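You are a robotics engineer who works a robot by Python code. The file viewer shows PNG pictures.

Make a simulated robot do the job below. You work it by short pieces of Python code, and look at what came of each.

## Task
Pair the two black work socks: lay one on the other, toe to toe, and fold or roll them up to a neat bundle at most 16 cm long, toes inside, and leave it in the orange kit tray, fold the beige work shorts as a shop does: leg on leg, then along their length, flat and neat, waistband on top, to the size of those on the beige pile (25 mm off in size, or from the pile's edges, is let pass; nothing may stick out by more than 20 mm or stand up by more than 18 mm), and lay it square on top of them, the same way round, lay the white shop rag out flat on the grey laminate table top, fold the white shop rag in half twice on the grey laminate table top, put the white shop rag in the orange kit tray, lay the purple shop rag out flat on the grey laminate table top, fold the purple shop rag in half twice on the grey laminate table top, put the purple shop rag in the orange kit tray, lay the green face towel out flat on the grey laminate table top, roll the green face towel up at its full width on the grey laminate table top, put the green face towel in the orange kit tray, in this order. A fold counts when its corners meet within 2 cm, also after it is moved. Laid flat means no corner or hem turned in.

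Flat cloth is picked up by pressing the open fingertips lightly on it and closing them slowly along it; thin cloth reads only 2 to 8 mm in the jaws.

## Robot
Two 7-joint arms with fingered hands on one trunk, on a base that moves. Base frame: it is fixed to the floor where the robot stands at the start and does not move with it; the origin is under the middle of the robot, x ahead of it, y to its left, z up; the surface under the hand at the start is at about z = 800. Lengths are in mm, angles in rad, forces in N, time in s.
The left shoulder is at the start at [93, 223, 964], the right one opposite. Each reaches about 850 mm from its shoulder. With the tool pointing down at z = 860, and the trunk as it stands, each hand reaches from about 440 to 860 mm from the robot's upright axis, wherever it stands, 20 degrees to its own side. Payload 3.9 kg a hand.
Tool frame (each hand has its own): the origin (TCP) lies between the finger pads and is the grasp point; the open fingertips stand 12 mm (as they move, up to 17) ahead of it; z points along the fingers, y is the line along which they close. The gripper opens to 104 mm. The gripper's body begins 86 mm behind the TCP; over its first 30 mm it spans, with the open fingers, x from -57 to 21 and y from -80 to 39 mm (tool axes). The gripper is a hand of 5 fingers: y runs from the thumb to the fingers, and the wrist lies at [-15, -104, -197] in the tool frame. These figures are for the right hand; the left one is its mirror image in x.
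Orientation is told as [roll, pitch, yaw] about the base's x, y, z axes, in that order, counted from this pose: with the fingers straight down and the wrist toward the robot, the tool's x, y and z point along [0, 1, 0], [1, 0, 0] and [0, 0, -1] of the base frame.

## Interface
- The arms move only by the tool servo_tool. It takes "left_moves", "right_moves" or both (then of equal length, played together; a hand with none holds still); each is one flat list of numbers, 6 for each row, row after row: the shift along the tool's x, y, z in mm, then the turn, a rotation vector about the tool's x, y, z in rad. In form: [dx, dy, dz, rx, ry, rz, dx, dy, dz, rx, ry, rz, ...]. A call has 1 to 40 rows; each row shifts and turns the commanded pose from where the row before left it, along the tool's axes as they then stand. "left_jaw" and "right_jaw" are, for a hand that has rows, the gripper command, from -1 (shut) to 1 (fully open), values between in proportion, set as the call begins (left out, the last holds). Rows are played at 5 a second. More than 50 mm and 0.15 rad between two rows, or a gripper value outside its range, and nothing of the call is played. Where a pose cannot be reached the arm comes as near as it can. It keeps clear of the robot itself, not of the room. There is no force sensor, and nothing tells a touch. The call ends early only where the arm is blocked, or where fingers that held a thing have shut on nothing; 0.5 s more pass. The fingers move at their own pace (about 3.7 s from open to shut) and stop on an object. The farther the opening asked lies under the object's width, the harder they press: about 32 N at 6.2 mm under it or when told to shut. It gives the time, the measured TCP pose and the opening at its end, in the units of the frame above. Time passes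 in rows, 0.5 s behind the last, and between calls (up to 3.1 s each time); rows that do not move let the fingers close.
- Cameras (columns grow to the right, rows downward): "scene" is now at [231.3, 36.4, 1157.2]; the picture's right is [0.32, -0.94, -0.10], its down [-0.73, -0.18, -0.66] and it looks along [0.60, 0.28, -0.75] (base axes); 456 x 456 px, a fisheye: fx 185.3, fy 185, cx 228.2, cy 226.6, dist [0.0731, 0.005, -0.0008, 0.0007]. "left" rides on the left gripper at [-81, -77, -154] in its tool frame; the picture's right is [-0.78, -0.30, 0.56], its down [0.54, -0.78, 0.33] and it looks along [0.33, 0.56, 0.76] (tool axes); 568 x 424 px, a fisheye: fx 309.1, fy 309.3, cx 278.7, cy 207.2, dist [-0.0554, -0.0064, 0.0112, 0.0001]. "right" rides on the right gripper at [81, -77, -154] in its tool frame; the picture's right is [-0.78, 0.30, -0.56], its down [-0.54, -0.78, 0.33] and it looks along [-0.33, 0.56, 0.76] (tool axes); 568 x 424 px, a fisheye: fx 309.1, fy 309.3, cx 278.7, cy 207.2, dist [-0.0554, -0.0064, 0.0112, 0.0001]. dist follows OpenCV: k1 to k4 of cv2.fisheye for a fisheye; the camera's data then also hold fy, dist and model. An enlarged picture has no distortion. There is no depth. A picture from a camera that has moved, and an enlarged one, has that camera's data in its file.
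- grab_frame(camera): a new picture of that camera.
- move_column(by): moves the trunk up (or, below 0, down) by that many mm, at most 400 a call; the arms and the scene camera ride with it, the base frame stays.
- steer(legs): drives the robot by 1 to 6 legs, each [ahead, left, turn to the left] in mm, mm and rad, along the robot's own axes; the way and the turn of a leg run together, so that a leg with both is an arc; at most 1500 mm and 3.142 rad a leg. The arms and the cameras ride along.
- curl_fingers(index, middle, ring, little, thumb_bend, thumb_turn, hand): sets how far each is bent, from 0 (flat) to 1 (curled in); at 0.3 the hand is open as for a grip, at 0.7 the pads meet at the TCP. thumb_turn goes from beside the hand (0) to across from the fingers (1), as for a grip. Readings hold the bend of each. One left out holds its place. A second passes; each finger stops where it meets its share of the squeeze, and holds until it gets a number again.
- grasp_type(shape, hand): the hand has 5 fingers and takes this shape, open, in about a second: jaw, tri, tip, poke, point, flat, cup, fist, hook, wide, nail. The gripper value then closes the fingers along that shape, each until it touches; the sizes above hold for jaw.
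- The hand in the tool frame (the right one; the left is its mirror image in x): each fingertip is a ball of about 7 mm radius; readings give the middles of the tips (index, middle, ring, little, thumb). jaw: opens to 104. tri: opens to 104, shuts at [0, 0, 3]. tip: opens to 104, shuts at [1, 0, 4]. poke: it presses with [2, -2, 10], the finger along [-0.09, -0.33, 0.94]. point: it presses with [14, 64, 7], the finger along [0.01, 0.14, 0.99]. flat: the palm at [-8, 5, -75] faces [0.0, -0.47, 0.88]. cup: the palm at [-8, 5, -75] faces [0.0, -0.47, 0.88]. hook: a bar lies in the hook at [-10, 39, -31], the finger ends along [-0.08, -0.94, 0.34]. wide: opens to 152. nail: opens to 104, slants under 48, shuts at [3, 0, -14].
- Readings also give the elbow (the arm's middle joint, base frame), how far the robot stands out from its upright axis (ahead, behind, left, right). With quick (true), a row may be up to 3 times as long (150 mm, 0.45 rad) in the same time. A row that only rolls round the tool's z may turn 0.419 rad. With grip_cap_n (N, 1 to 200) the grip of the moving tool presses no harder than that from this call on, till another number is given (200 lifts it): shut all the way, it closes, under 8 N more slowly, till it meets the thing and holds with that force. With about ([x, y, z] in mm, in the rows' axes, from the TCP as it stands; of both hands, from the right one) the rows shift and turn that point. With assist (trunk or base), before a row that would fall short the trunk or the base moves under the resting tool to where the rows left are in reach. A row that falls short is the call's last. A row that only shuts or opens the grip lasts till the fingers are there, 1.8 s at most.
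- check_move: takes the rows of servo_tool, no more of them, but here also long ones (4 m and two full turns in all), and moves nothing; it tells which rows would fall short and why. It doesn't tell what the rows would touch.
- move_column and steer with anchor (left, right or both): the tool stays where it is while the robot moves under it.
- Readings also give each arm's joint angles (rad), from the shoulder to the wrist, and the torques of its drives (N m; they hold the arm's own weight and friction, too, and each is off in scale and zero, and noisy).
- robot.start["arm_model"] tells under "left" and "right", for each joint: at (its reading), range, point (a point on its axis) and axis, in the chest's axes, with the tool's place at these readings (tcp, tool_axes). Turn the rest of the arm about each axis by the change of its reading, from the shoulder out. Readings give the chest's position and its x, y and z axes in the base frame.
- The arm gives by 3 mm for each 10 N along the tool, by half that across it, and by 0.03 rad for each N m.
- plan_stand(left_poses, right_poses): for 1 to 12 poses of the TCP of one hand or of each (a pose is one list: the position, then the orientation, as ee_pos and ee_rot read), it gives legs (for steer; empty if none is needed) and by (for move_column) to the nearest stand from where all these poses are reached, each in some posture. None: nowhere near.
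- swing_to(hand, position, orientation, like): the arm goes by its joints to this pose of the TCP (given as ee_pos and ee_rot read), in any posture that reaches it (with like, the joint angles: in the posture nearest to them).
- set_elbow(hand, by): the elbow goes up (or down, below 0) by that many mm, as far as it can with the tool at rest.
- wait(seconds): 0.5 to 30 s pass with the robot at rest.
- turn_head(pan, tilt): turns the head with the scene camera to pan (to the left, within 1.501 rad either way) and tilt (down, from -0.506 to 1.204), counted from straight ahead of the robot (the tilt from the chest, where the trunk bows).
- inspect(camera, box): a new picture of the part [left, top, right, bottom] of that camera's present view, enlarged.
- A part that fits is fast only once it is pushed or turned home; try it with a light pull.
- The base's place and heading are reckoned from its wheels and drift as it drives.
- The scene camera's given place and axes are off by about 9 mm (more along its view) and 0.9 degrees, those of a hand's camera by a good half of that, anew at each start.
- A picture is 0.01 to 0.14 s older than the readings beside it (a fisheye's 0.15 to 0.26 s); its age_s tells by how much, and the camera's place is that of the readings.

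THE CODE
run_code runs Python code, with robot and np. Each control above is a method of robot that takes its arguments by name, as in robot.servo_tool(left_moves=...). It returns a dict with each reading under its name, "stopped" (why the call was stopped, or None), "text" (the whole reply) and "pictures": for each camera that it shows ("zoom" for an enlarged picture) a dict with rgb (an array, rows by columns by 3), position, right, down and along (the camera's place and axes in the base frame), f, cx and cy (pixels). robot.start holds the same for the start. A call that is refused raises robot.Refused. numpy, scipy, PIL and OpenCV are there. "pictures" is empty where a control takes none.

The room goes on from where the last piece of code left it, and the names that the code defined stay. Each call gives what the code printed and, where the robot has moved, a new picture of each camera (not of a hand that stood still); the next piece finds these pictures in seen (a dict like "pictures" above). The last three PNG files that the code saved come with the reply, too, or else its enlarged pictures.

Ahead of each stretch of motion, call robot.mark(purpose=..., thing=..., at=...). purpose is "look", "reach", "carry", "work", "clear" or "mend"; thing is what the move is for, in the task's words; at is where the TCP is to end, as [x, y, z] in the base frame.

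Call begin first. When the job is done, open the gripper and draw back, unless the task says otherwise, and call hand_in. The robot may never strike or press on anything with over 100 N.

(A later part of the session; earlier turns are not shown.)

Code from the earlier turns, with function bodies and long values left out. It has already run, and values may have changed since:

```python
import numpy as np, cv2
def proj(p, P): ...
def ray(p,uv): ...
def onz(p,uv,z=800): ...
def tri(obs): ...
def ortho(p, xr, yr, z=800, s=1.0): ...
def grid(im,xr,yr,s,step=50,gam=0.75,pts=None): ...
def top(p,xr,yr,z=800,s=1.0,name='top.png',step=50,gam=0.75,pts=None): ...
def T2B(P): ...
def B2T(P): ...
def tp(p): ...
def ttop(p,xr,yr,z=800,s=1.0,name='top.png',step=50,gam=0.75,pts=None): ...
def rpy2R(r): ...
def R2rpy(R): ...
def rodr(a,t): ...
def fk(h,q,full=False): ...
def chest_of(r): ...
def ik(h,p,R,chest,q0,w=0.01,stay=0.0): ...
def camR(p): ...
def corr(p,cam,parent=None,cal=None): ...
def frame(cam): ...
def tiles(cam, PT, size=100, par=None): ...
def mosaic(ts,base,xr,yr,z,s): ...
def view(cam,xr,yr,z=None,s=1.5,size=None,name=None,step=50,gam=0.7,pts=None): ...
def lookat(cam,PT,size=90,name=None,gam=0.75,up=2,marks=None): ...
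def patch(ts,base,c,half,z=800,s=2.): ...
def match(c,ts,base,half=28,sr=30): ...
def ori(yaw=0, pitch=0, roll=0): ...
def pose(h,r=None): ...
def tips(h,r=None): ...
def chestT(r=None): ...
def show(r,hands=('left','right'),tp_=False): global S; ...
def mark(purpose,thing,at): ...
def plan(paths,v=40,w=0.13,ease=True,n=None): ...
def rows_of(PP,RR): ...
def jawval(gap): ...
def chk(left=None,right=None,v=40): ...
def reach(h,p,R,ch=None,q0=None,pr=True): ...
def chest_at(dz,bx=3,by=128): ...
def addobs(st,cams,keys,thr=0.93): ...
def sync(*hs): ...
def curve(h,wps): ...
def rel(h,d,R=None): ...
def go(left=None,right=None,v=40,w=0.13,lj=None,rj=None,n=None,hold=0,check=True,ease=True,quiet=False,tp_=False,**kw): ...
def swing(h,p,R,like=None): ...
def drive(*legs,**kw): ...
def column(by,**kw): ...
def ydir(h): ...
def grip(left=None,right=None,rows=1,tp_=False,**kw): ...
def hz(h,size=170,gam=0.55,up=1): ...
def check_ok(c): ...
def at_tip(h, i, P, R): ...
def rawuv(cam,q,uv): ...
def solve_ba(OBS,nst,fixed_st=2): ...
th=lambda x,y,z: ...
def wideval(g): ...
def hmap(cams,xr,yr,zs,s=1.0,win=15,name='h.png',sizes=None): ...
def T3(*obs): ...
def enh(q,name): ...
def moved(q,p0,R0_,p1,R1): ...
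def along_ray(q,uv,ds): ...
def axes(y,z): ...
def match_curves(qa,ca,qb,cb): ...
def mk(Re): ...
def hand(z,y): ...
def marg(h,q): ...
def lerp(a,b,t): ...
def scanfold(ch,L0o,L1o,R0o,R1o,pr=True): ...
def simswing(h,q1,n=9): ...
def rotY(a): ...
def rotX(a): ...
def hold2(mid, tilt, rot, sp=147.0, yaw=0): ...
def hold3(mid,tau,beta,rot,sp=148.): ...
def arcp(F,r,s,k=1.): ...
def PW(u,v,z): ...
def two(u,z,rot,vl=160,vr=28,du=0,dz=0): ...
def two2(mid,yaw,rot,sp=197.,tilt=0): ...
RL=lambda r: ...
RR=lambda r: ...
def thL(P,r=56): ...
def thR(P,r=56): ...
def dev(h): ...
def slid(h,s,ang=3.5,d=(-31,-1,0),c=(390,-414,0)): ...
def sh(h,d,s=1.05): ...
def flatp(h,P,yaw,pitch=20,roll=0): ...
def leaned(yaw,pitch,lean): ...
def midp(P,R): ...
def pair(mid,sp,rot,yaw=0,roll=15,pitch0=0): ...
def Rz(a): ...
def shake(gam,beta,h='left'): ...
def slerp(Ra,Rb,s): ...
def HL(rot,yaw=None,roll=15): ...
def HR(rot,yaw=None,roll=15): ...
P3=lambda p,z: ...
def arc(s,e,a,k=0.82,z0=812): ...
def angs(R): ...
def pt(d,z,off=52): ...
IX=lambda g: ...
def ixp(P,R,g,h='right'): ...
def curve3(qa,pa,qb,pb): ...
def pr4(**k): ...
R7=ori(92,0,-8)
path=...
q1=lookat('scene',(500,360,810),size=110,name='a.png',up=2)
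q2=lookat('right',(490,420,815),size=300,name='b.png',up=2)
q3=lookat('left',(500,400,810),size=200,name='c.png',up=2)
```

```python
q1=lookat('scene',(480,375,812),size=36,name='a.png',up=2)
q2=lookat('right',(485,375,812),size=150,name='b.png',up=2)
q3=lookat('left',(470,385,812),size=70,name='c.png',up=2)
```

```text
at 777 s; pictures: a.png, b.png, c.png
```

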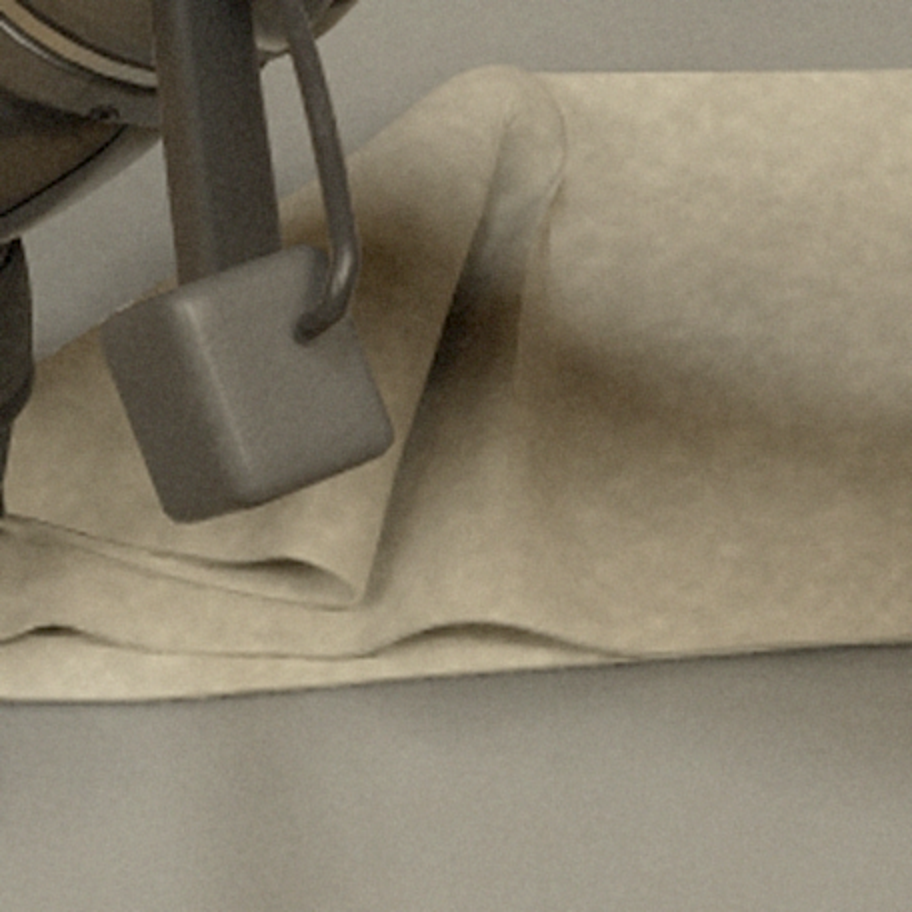

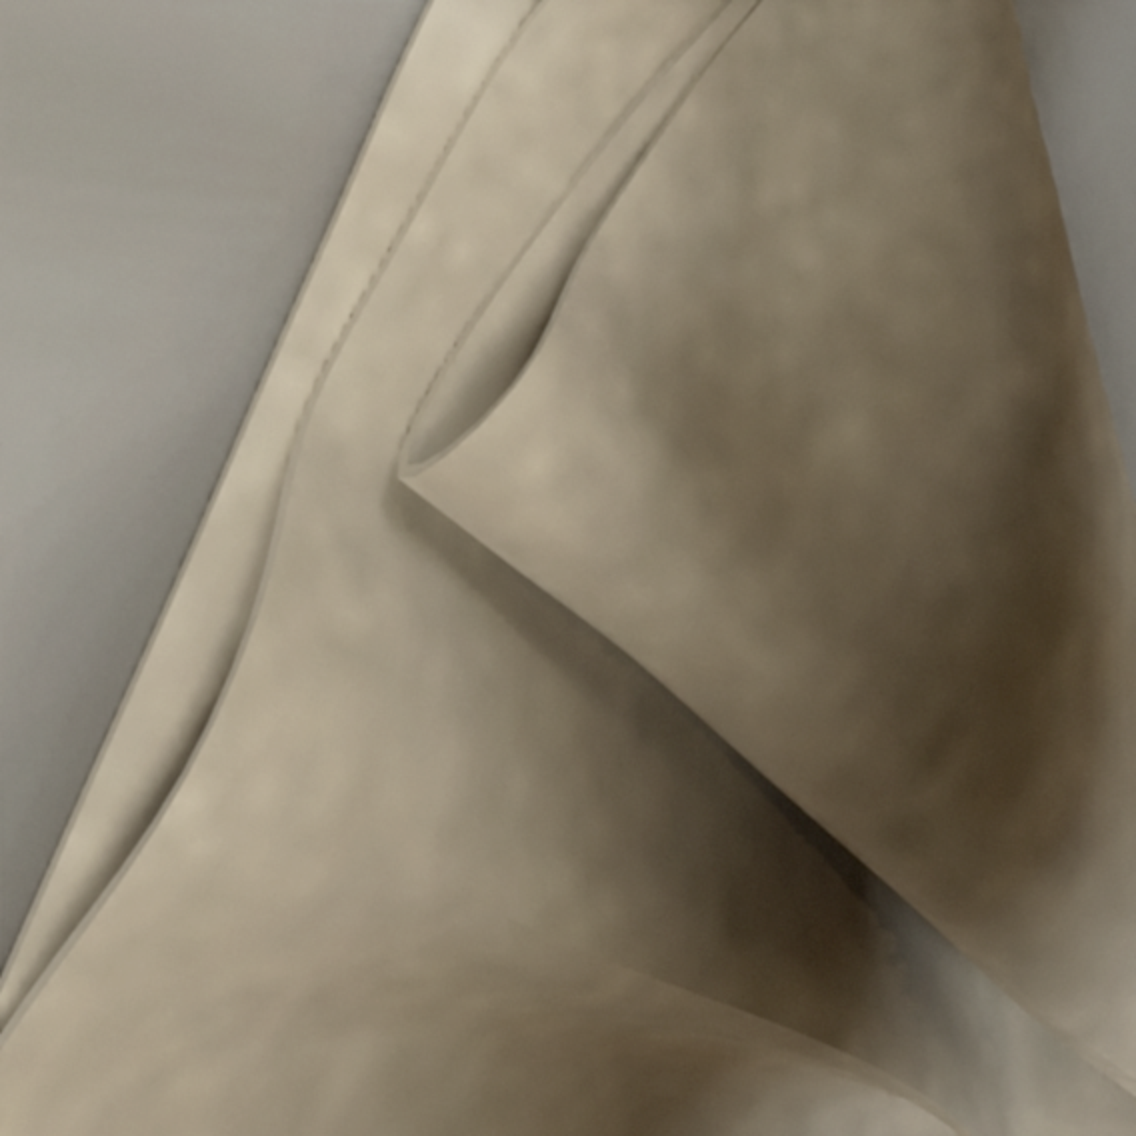

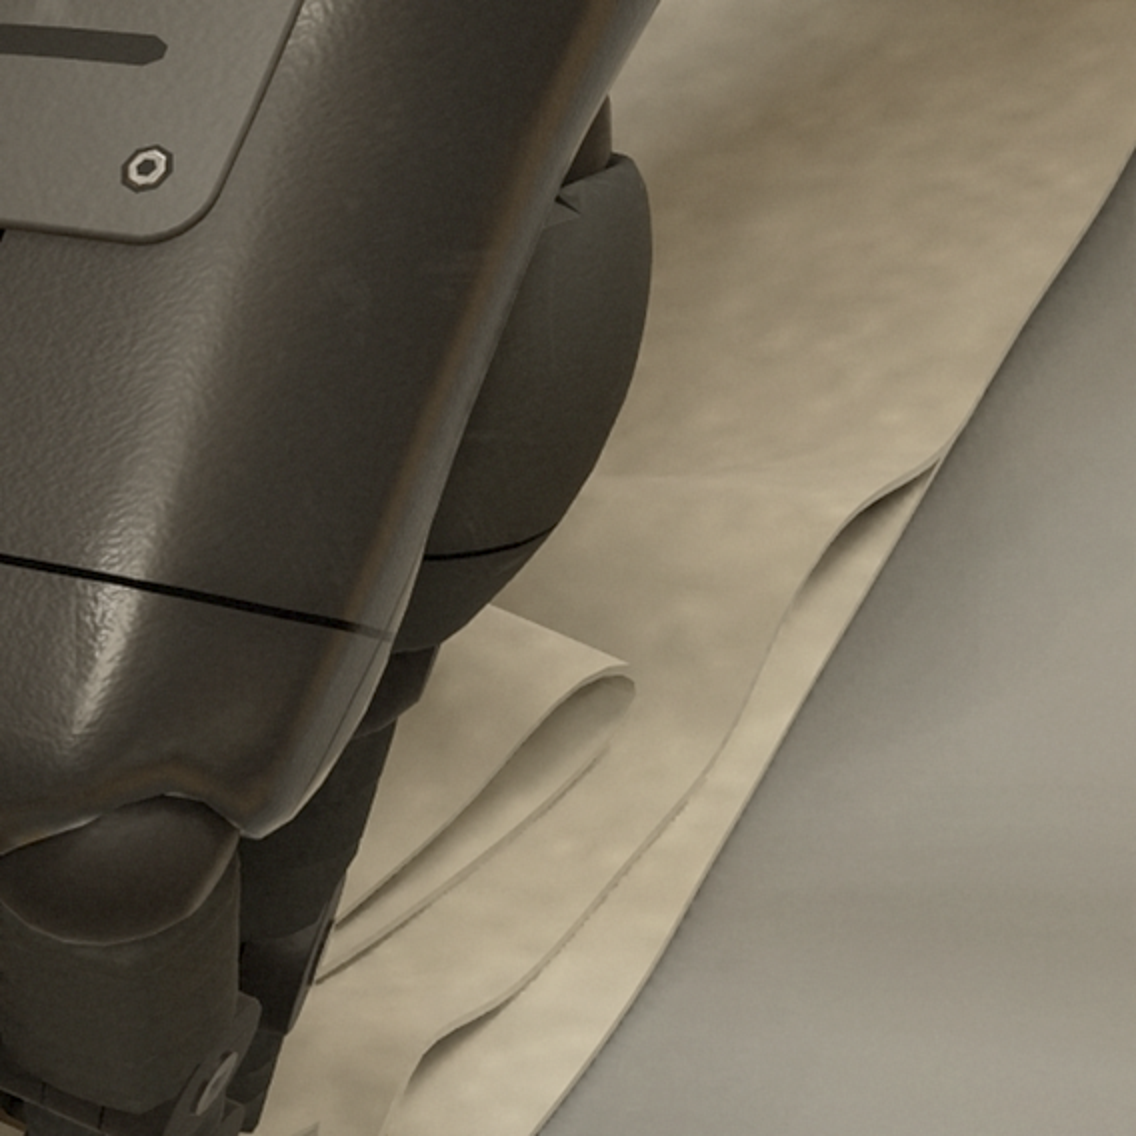

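```python
print('tip',T3((q1,(359,600)),(q2,(402,478)),(q3,(632,672))))
E=curve3(q2,[(402,478),(480,537),(560,598),(640,662),(760,775),(880,885),(1000,990)],q1,[(359,600),(378,540),(400,465),(430,370),(462,270),(492,170),(510,110)])
print('upper free edge')
E=curve3(q3,[(600,672),(560,702),(520,748),(460,812),(380,885)],q1,[(359,595),(330,572),(290,558),(230,563),(150,555),(60,532),(10,516)])
print('inner hump')
E=curve3(q3,[(800,580),(830,540),(870,500),(920,465)],q1,[(370,652),(420,632),(470,622),(520,630),(580,648),(640,657)])
v=view('scene',(420,640),(180,500),z=805,s=3,name='a.png',step=20)
```

```text
[453.  391.  810.8] [1.2 0.5 1.1]
tip [453.   390.96 810.75]
(402, 478) [450.4 390.4 815.3] 0.05
(480, 537) [460.2 388.8 814.3] 0.03
(560, 598) [470.2 387.1 814.2] 0.16
(640, 662) [479.9 385.1 815.3] 0.24
(760, 775) [492.  381.  821.1] 0.04
(880, 885) [504.3 377.2 826.4] 0.18
(1000, 990) [517.9 373.6 830.1] 0.15
upper free edge
(600, 672) [452.6 400.2 820.6] 0.0
(560, 702) [455.7 401.8 817.2] 0.0
(520, 748) [461.9 397.2 804.4] 0.01
(460, 812) [460.3 413.  810.6] 0.0
(380, 885) [452.7 442.6 832. ] 0.01
inner hump
(800, 580) [445.2 375.7 812. ] 0.01
(830, 540) [449. 359. 802.] 0.0
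(870, 500) [443.8 363.9 812.7] 0.24
(920, 465) [439.3 365.3 819.2] 0.0
at 777 s; pictures: a.png
```

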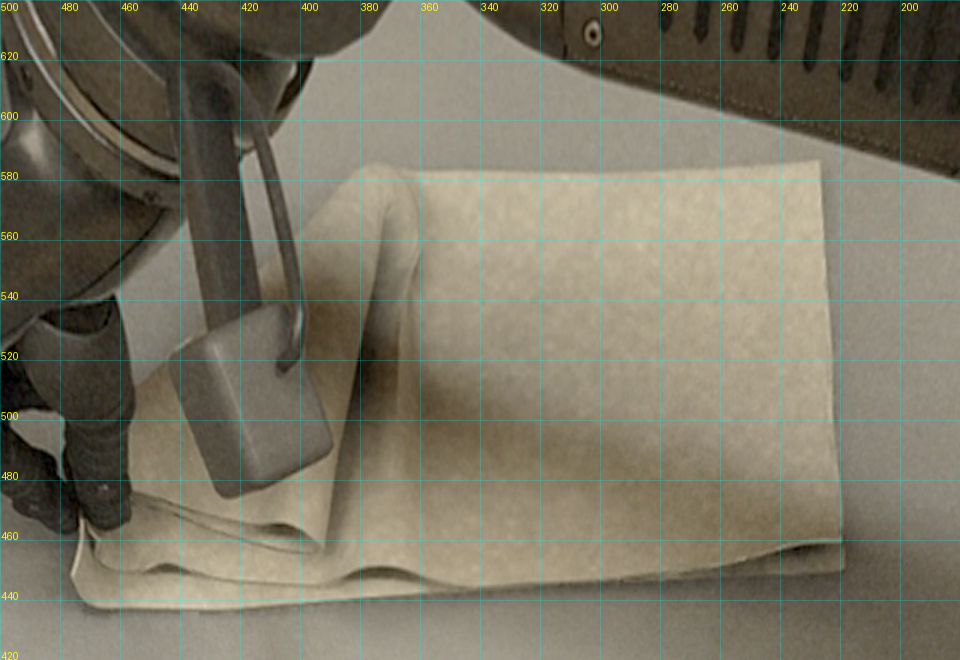

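```python
R8=ori(78,12,-20)
P=np.array([464,395.5,819.0])
mark('mend','white shop rag',midp(P,R8)[0])
r=go(right=[midp([465,470,824],R7)],n=2,rj=jawval(22),hold=2,quiet=True)
r=go(right=[midp([463,464,848],R7),midp([463,415,848],R8),midp(P+[0,1,14],R8),midp(P,R8)],v=22,hold=3)
print(tips('right')[[0,4]].round(1)); dev('right')
q1=lookat('scene',(470,420,812),size=50,name='a.png',up=2)
q2=lookat('right',(464,400,812),size=150,name='b.png',up=2)
q3=lookat('left',(470,420,812),size=110,name='c.png',up=2)
```

```text
t 780.6 stopped None baseT [-28. 310.] 0.001
  right [461.7 394.6 820.8] ypr [ 78.2  11.8 -20.2] gap 20.9 q [ 1.45  0.43 -1.58  1.84  0.82 -0.72  0.22] el [ 316.  -30. 1006.]
[[467.2 411.8 820.7]
 [460.  377.  814.1]]
at 781 s; pictures: scene, right, a.png, b.png, c.png
```

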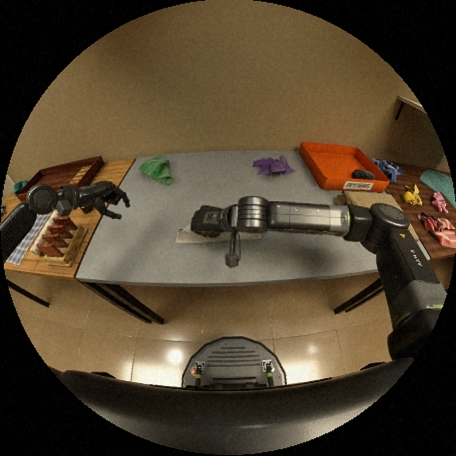

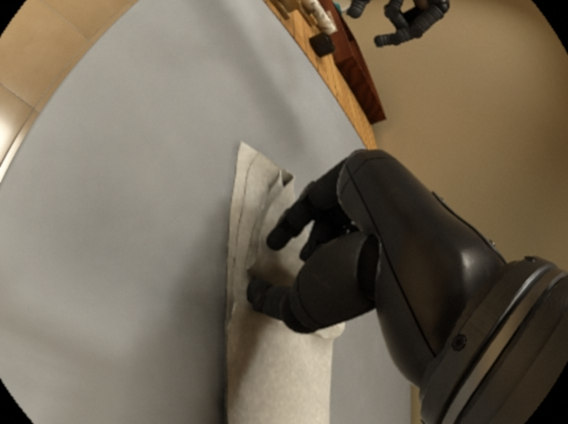

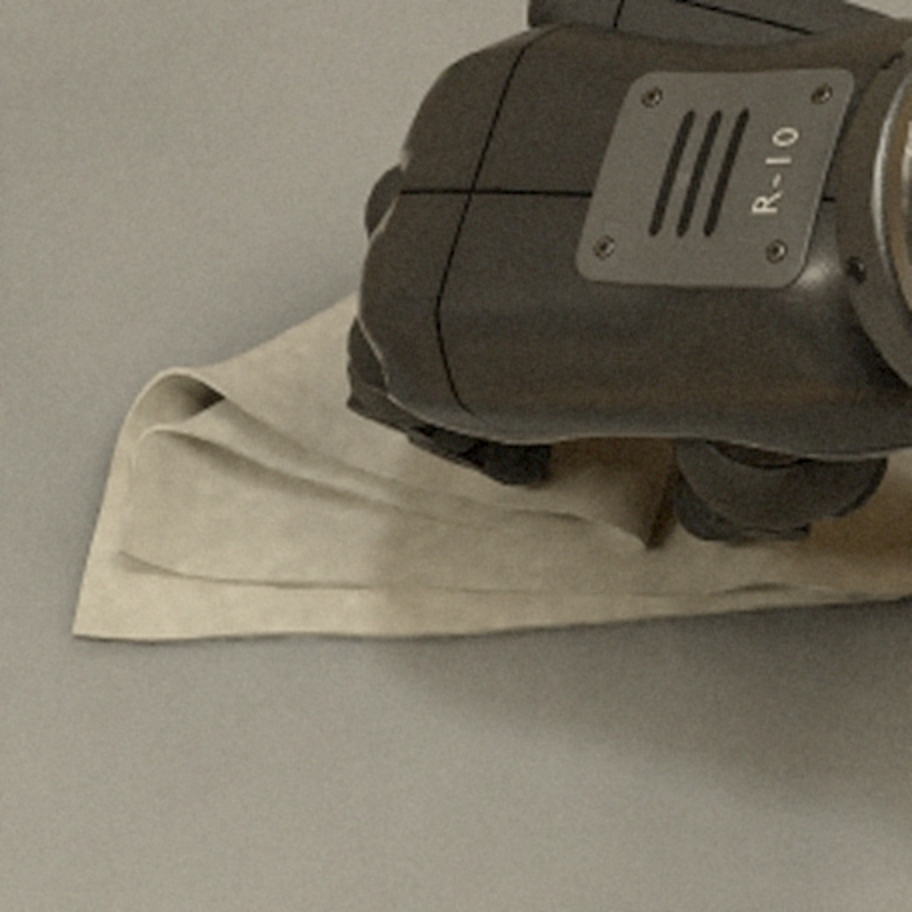

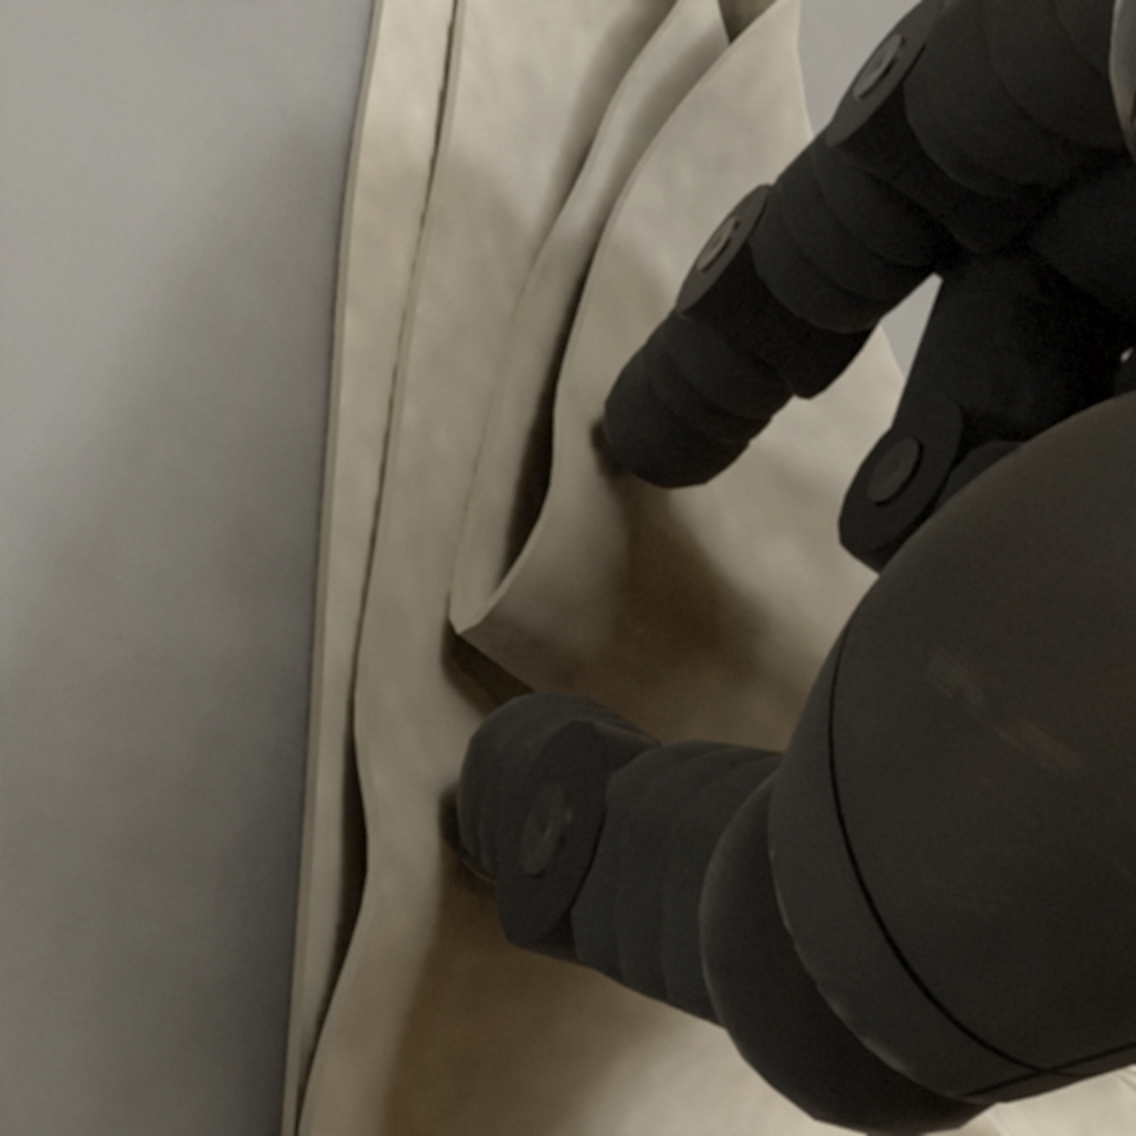

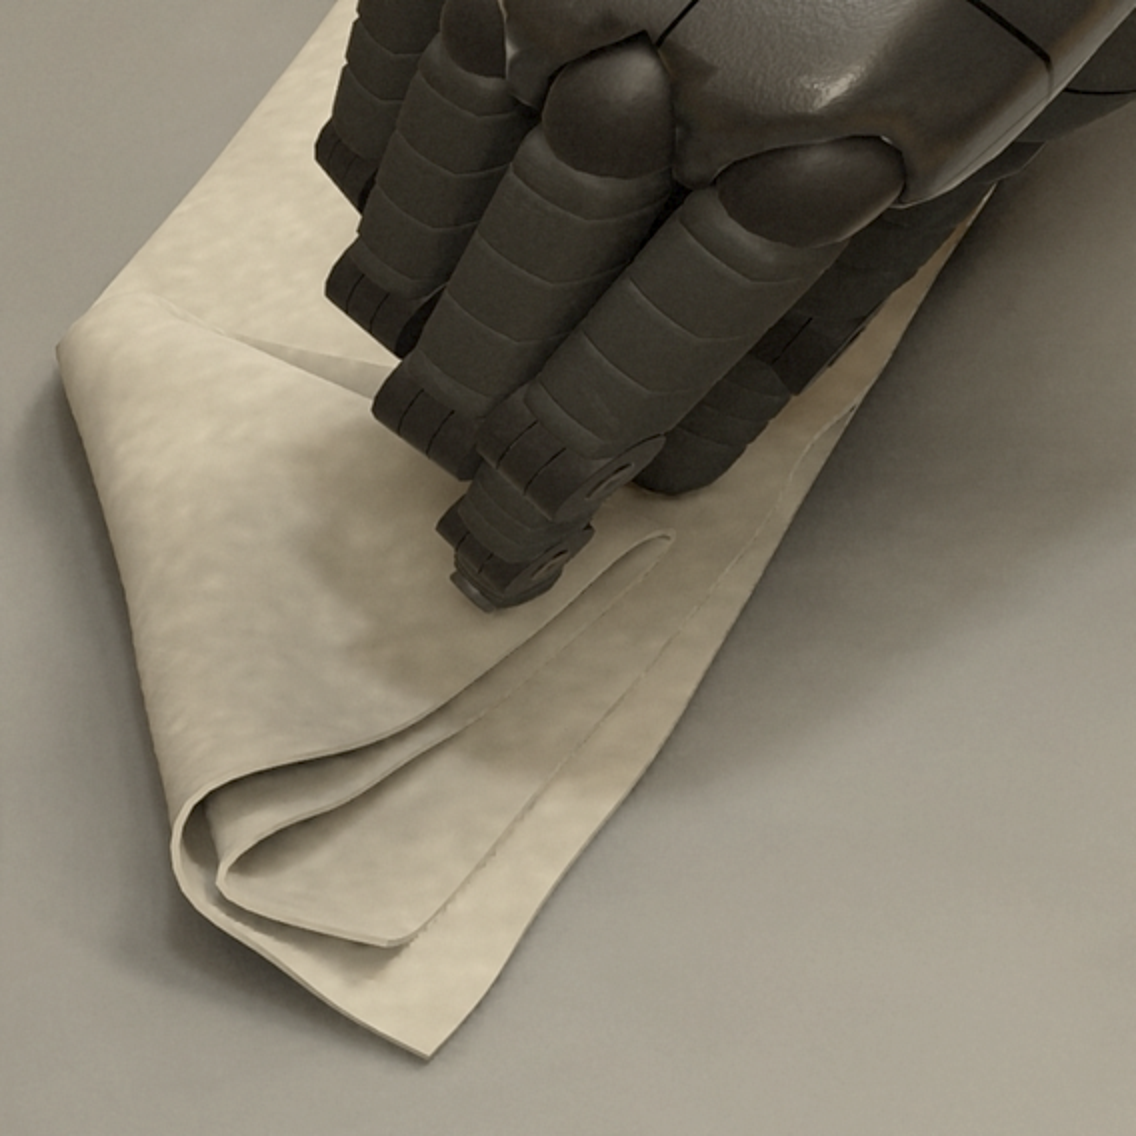

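```python
P=np.array([465.5,399,819.3])
mark('mend','white shop rag',midp(P,R8)[0])
r=go(right=[midp(P,R8)],n=3,rj=-1,hold=7,grip_cap_n=6)
print(tips('right')[[0,4]].round(1))
q2=lookat('right',(464,400,812),size=130,name='a.png',up=2)
r=go(right=[midp([470,401,835],R8),midp([480,408,856],ori(78,8,-15))],v=14,hold=3)
print(tips('right')[[0,4]].round(1))
q2=lookat('right',(470,420,830),size=220,name='b.png',up=2)
q3=lookat('left',(480,430,825),size=130,name='c.png',up=2)
```

```text
t 784.0 stopped None baseT [-28. 310.] 0.001
  right [463.4 398.2 821.4] ypr [ 78.2  11.8 -20.2] gap 0.0 q [ 1.46  0.42 -1.58  1.83  0.82 -0.72  0.22] el [ 317.  -26. 1006.]
[[465.3 404.2 817.8]
 [463.5 392.6 814.8]]
t 785.5 stopped None baseT [-28. 310.] 0.001
  right [477.7 407.2 858.1] ypr [ 78.4   7.8 -15.3] gap 0.0 q [ 1.59  0.35 -1.57  1.71  1.16 -0.77  0.05] el [ 331.   -6. 1046.]
[[478.4 412.5 855.2]
 [477.  401.1 853.2]]
at 785 s; pictures: scene, right, a.png, b.png, c.png
```

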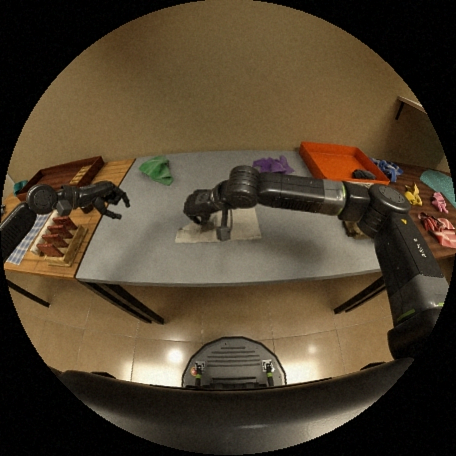

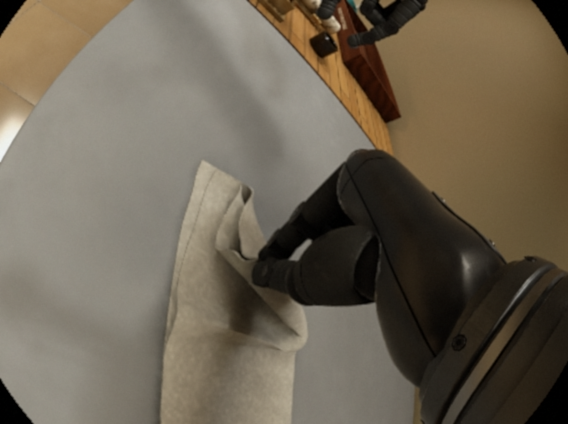

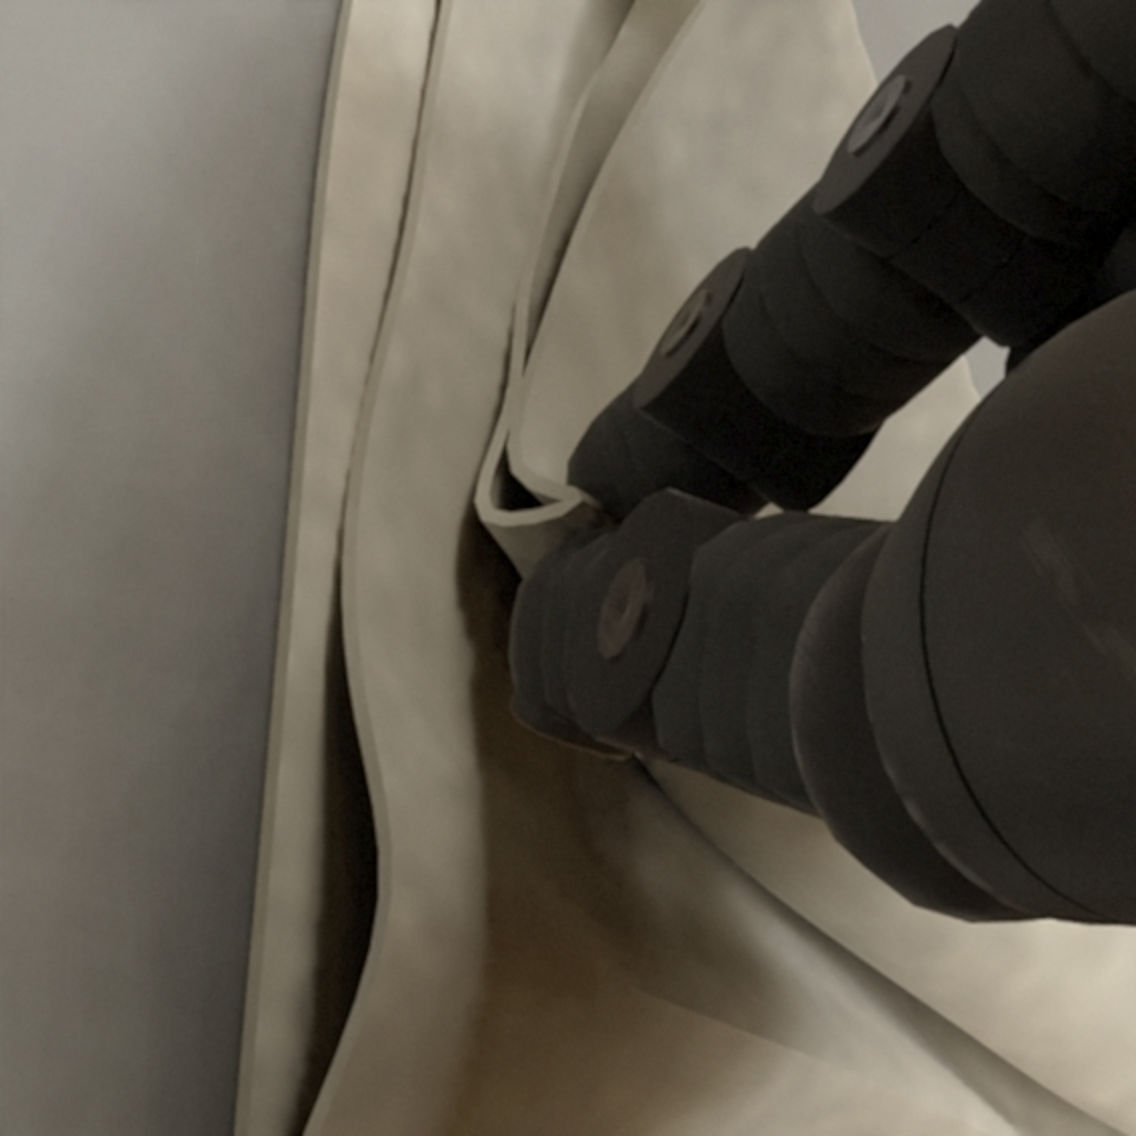

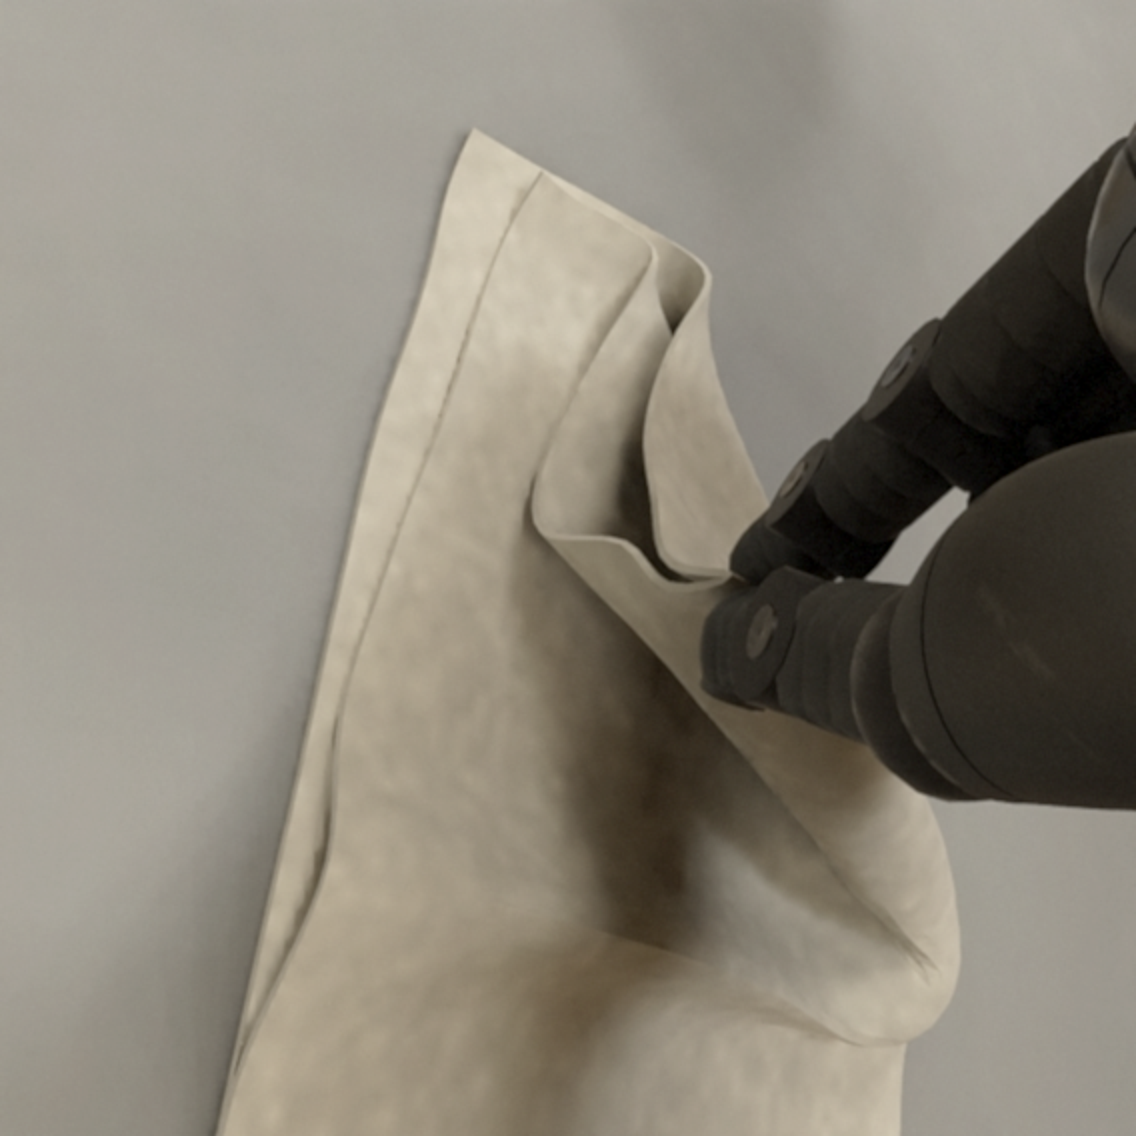

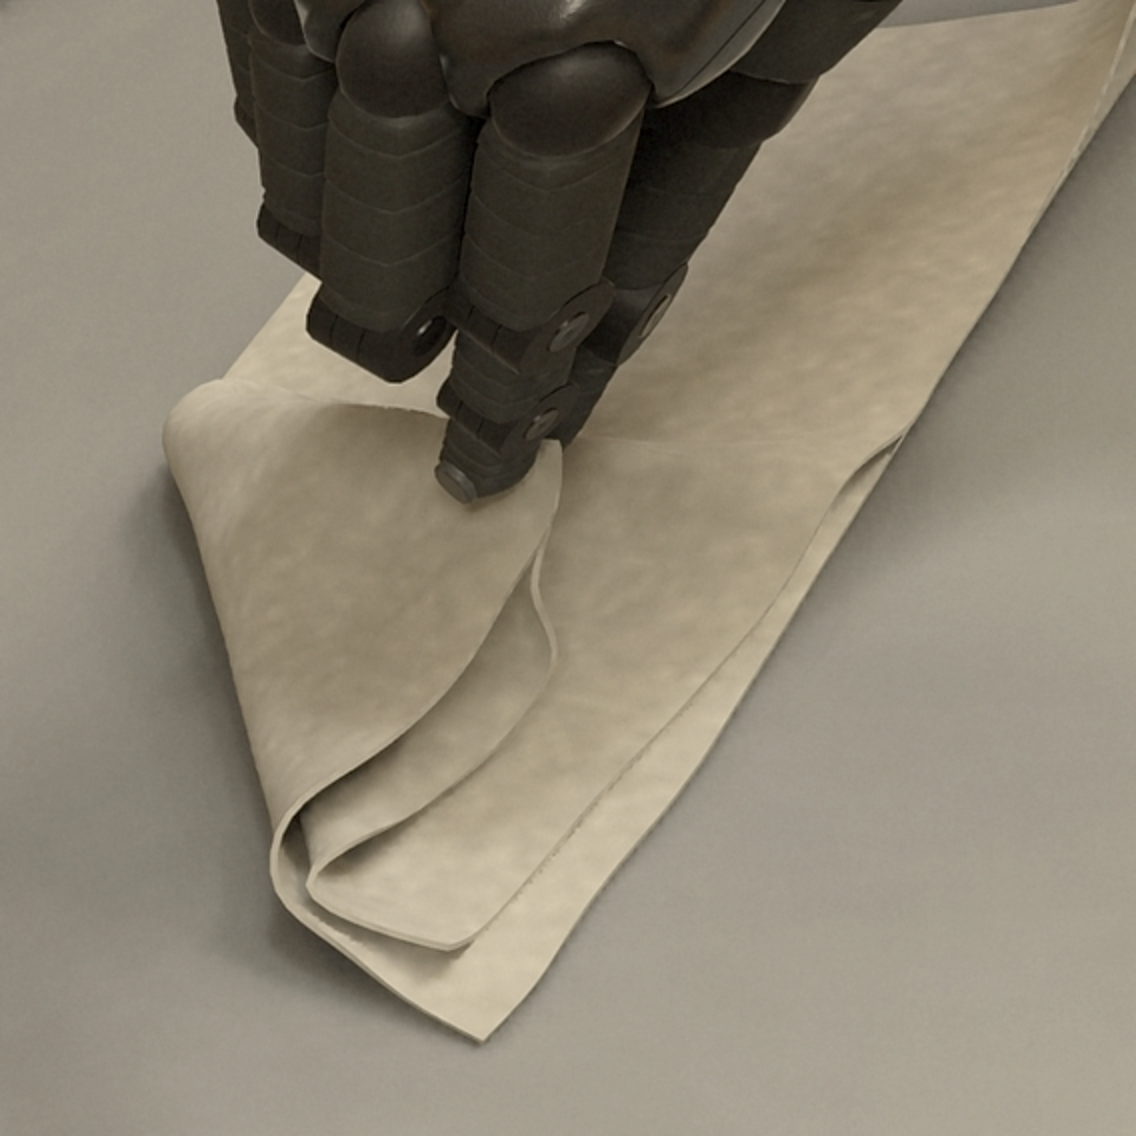

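```python
path=[midp([500,418,870],ori(68,8,-14)),midp([524,438,877],ori(55,6,-12)),midp([550,461,864],ori(42,2,-10)),midp([567,475,840],ori(32,-3,-8)),midp([573,480,820],ori(28,-6,-8))]
mark('mend','white shop rag',path[-1][0])
r=go(right=path,v=20,hold=3)
print(tips('right')[[0,4]].round(1)); dev('right')
q1=lookat('scene',(500,360,810),size=110,name='a.png',up=2)
q2=lookat('right',(520,440,810),size=300,name='b.png',up=2)
q3=lookat('left',(500,420,810),size=190,name='c.png',up=2)
```

```text
t 787.9 stopped None baseT [-28. 310.] 0.001
  right [571.9 480.2 821.9] ypr [28.1 -6.  -8.4] gap 0.0 q [ 1.58 -0.28 -1.53  0.78  1.02 -1.16  0.61] el [ 325.  195. 1043.]
[[575.5 483.  817.9]
 [564.9 476.8 819. ]]
at 788 s; pictures: scene, right, a.png, b.png, c.png
```

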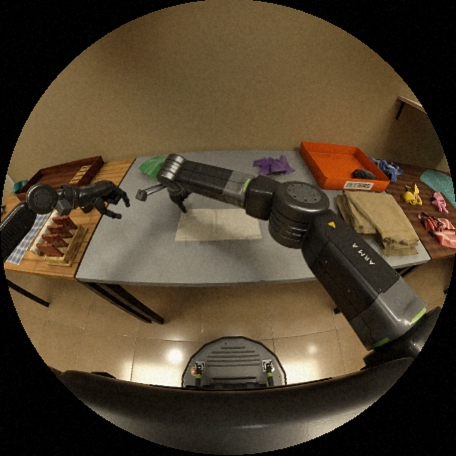

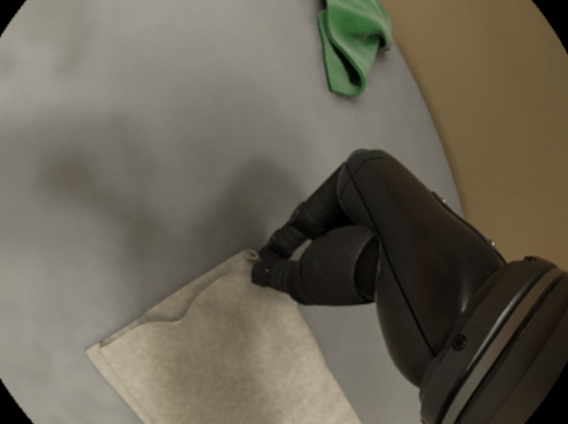

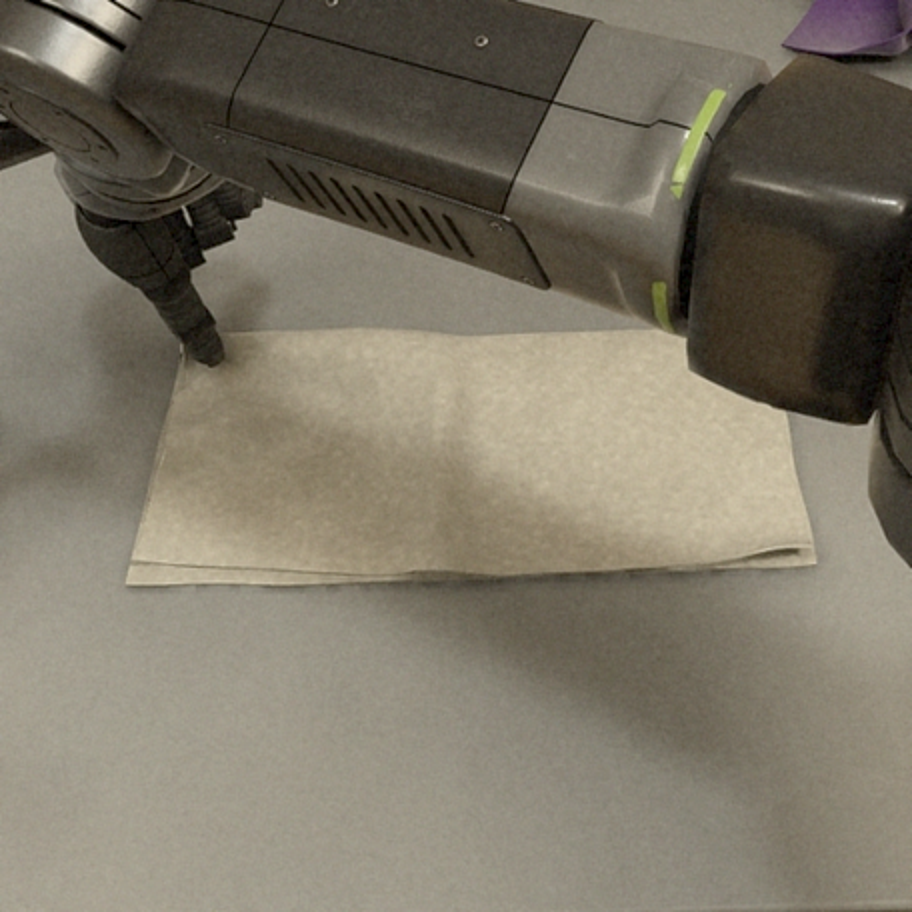

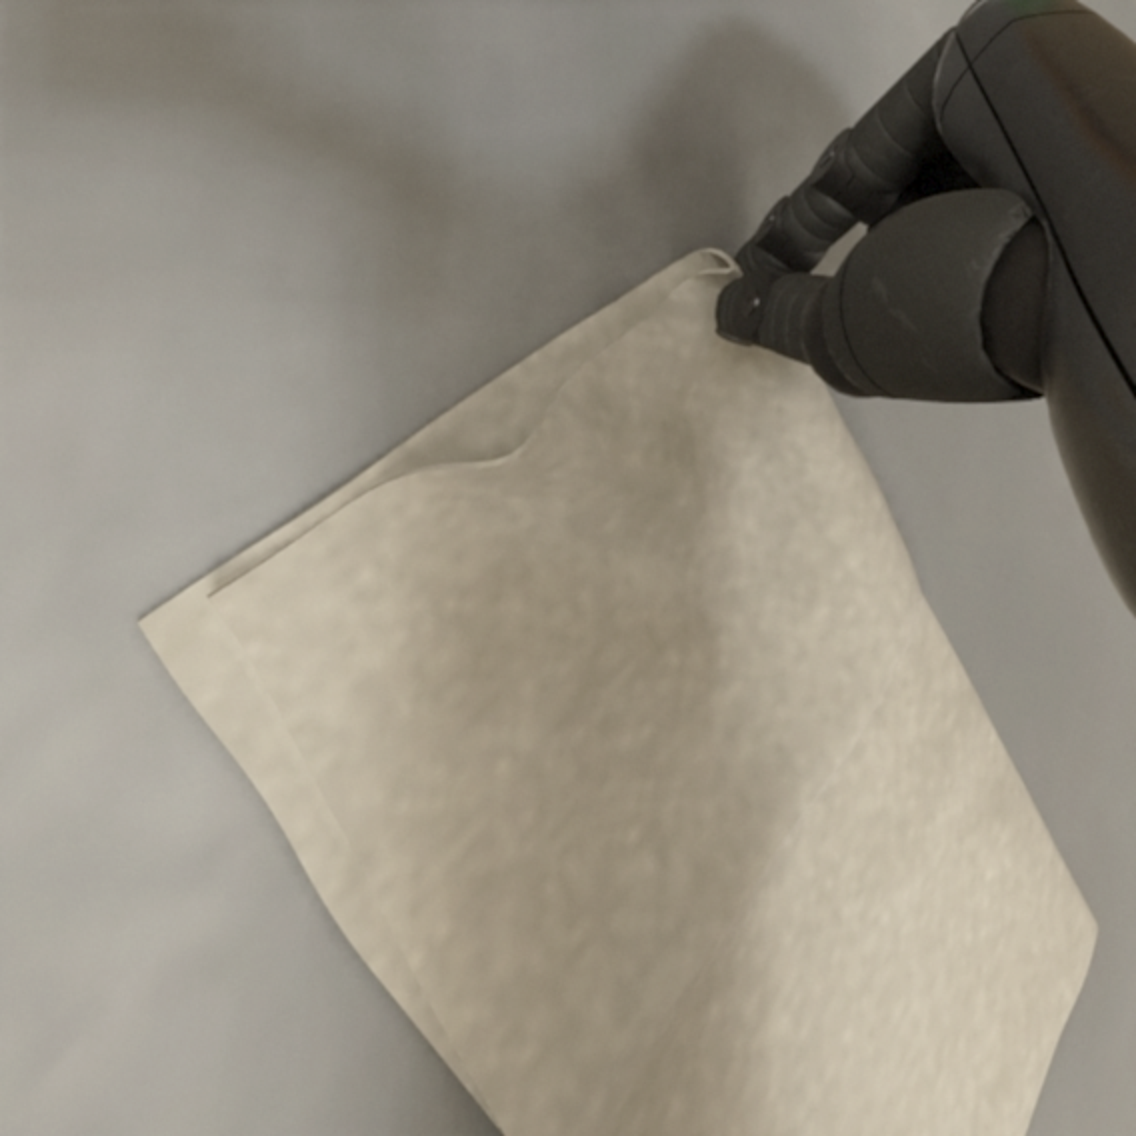

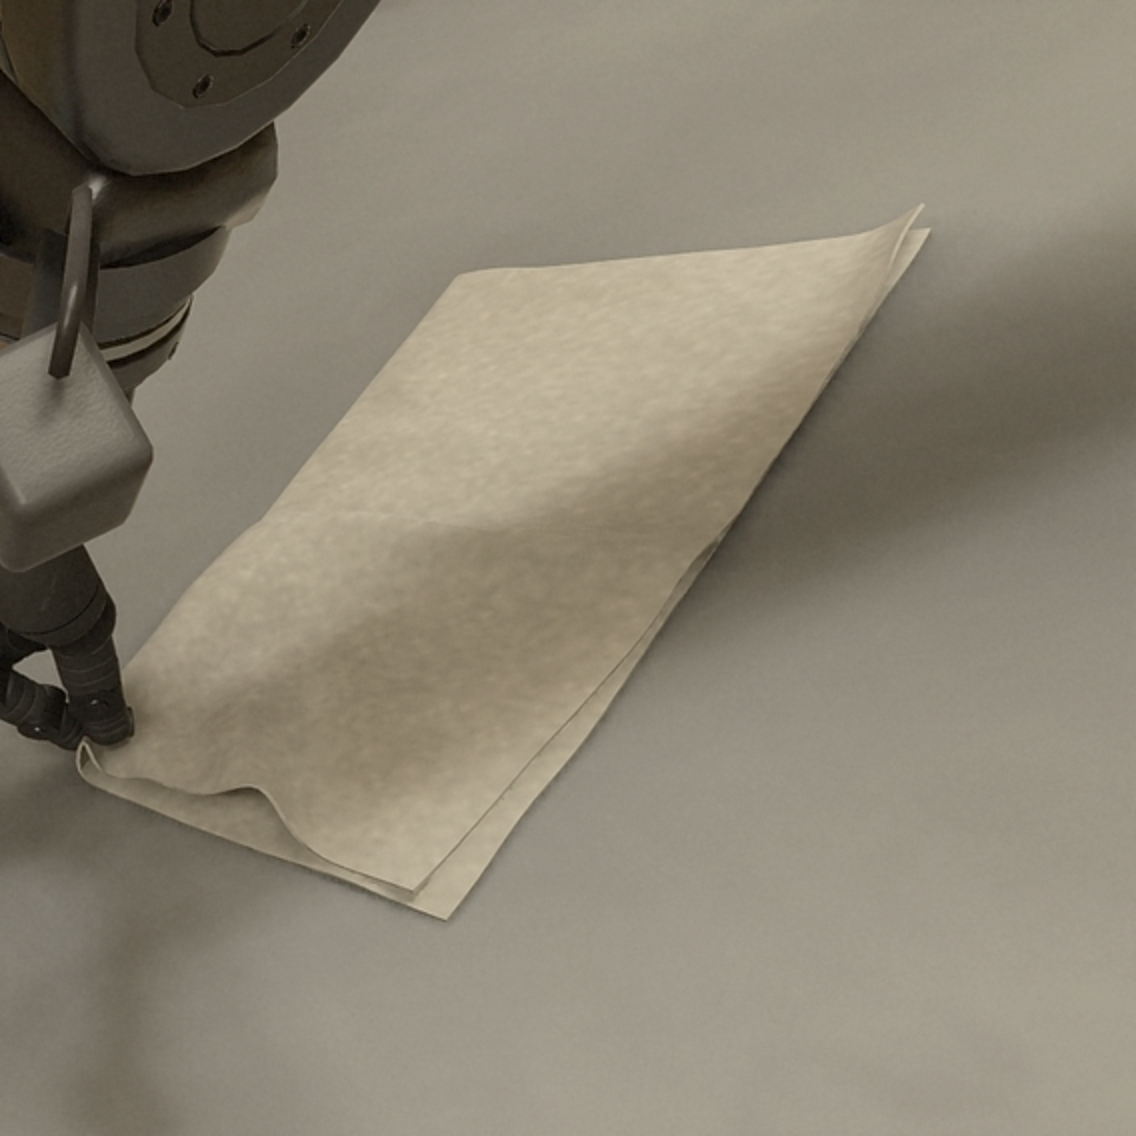

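```python
A_=T3((q1,(126,584)),(q2,(138,622)),(q3,(446,919)))
D_=T3((q1,(131,561)),(q2,(208,597)),(q3,(414,890)))
B_=T3((q1,(816,564)),(q3,(930,228)))
C_=T3((q1,(810,545)),(q3,(922,205)))
print(onz(q1,(126,584),802),onz(q1,(816,564),802),onz(q3,(446,919),802),onz(q3,(930,228),802),onz(q2,(138,622),802))
print('K',onz(q3,(458,273),806))
v=view('scene',(420,640),(180,520),z=804,s=3,name='a.png',step=20)
ch=chest_at(100,-28,310)
for h,P,yaw_,rol in [('right',(566,358,807),92,0),('right',(566,358,807),92,-10),('left',(458,356,807),-88,0),('left',(458,356,807),-88,15),('left',(458,356,807),-88,25)]:
    R=ori(yaw_,0,rol); p,_=midp(np.array(P),R); print(R[:,2].round(2)); reach(h,p,R,ch)
```

```text
[447.4 495.7 801.5] [0.3 0.5 0.6]
[455.9 493.7 806.2] [0.3 0.4 0.5]
[449.4 219.4 804. ] [0.4 0.4]
[451.3 222.8 813.8] [0.6 0.6]
[447.25 495.33 802.  ] [451.29 218.89 802.  ] [447.3  496.59 802.  ] [449.75 216.83 802.  ] [447.01 495.52 802.  ]
K [582.81 225.98 806.  ]
[ 0.  0. -1.]
right [566. 358. 810.] [92. -0.  0.] q [ 1.45  0.1  -1.22  0.87  1.68 -1.24 -0.97] err 0.0 0.0 el [343.  71. 996.]
[ 0.17  0.01 -0.98]
right [565. 358. 810.] [ 92.  -0. -10.] q [ 1.4   0.2  -1.23  1.12  1.53 -1.1  -0.88] err 0.0 0.0 el [337.  38. 984.]
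[ 0.  0. -1.]
left [458. 356. 810.] [-88.  -0.   0.] q [ 1.32  0.6  -1.23  1.66  1.61 -1.15 -0.61] err 0.0 0.0 el [287. 701. 975.]
[ 0.26  0.01 -0.97]
left [457. 356. 810.] [-88.  -0.  15.] q [ 1.26  0.67 -1.22  1.88  1.31 -1.03 -0.52] err 0.0 0.0 el [269. 721. 967.]
[ 0.42  0.01 -0.91]
left [457. 356. 810.] [-88.  -0.  25.] q [ 1.18  0.7  -1.2   2.    1.07 -0.99 -0.46] err 0.0 0.0 el [255. 729. 952.]
at 788 s; pictures: a.png
```

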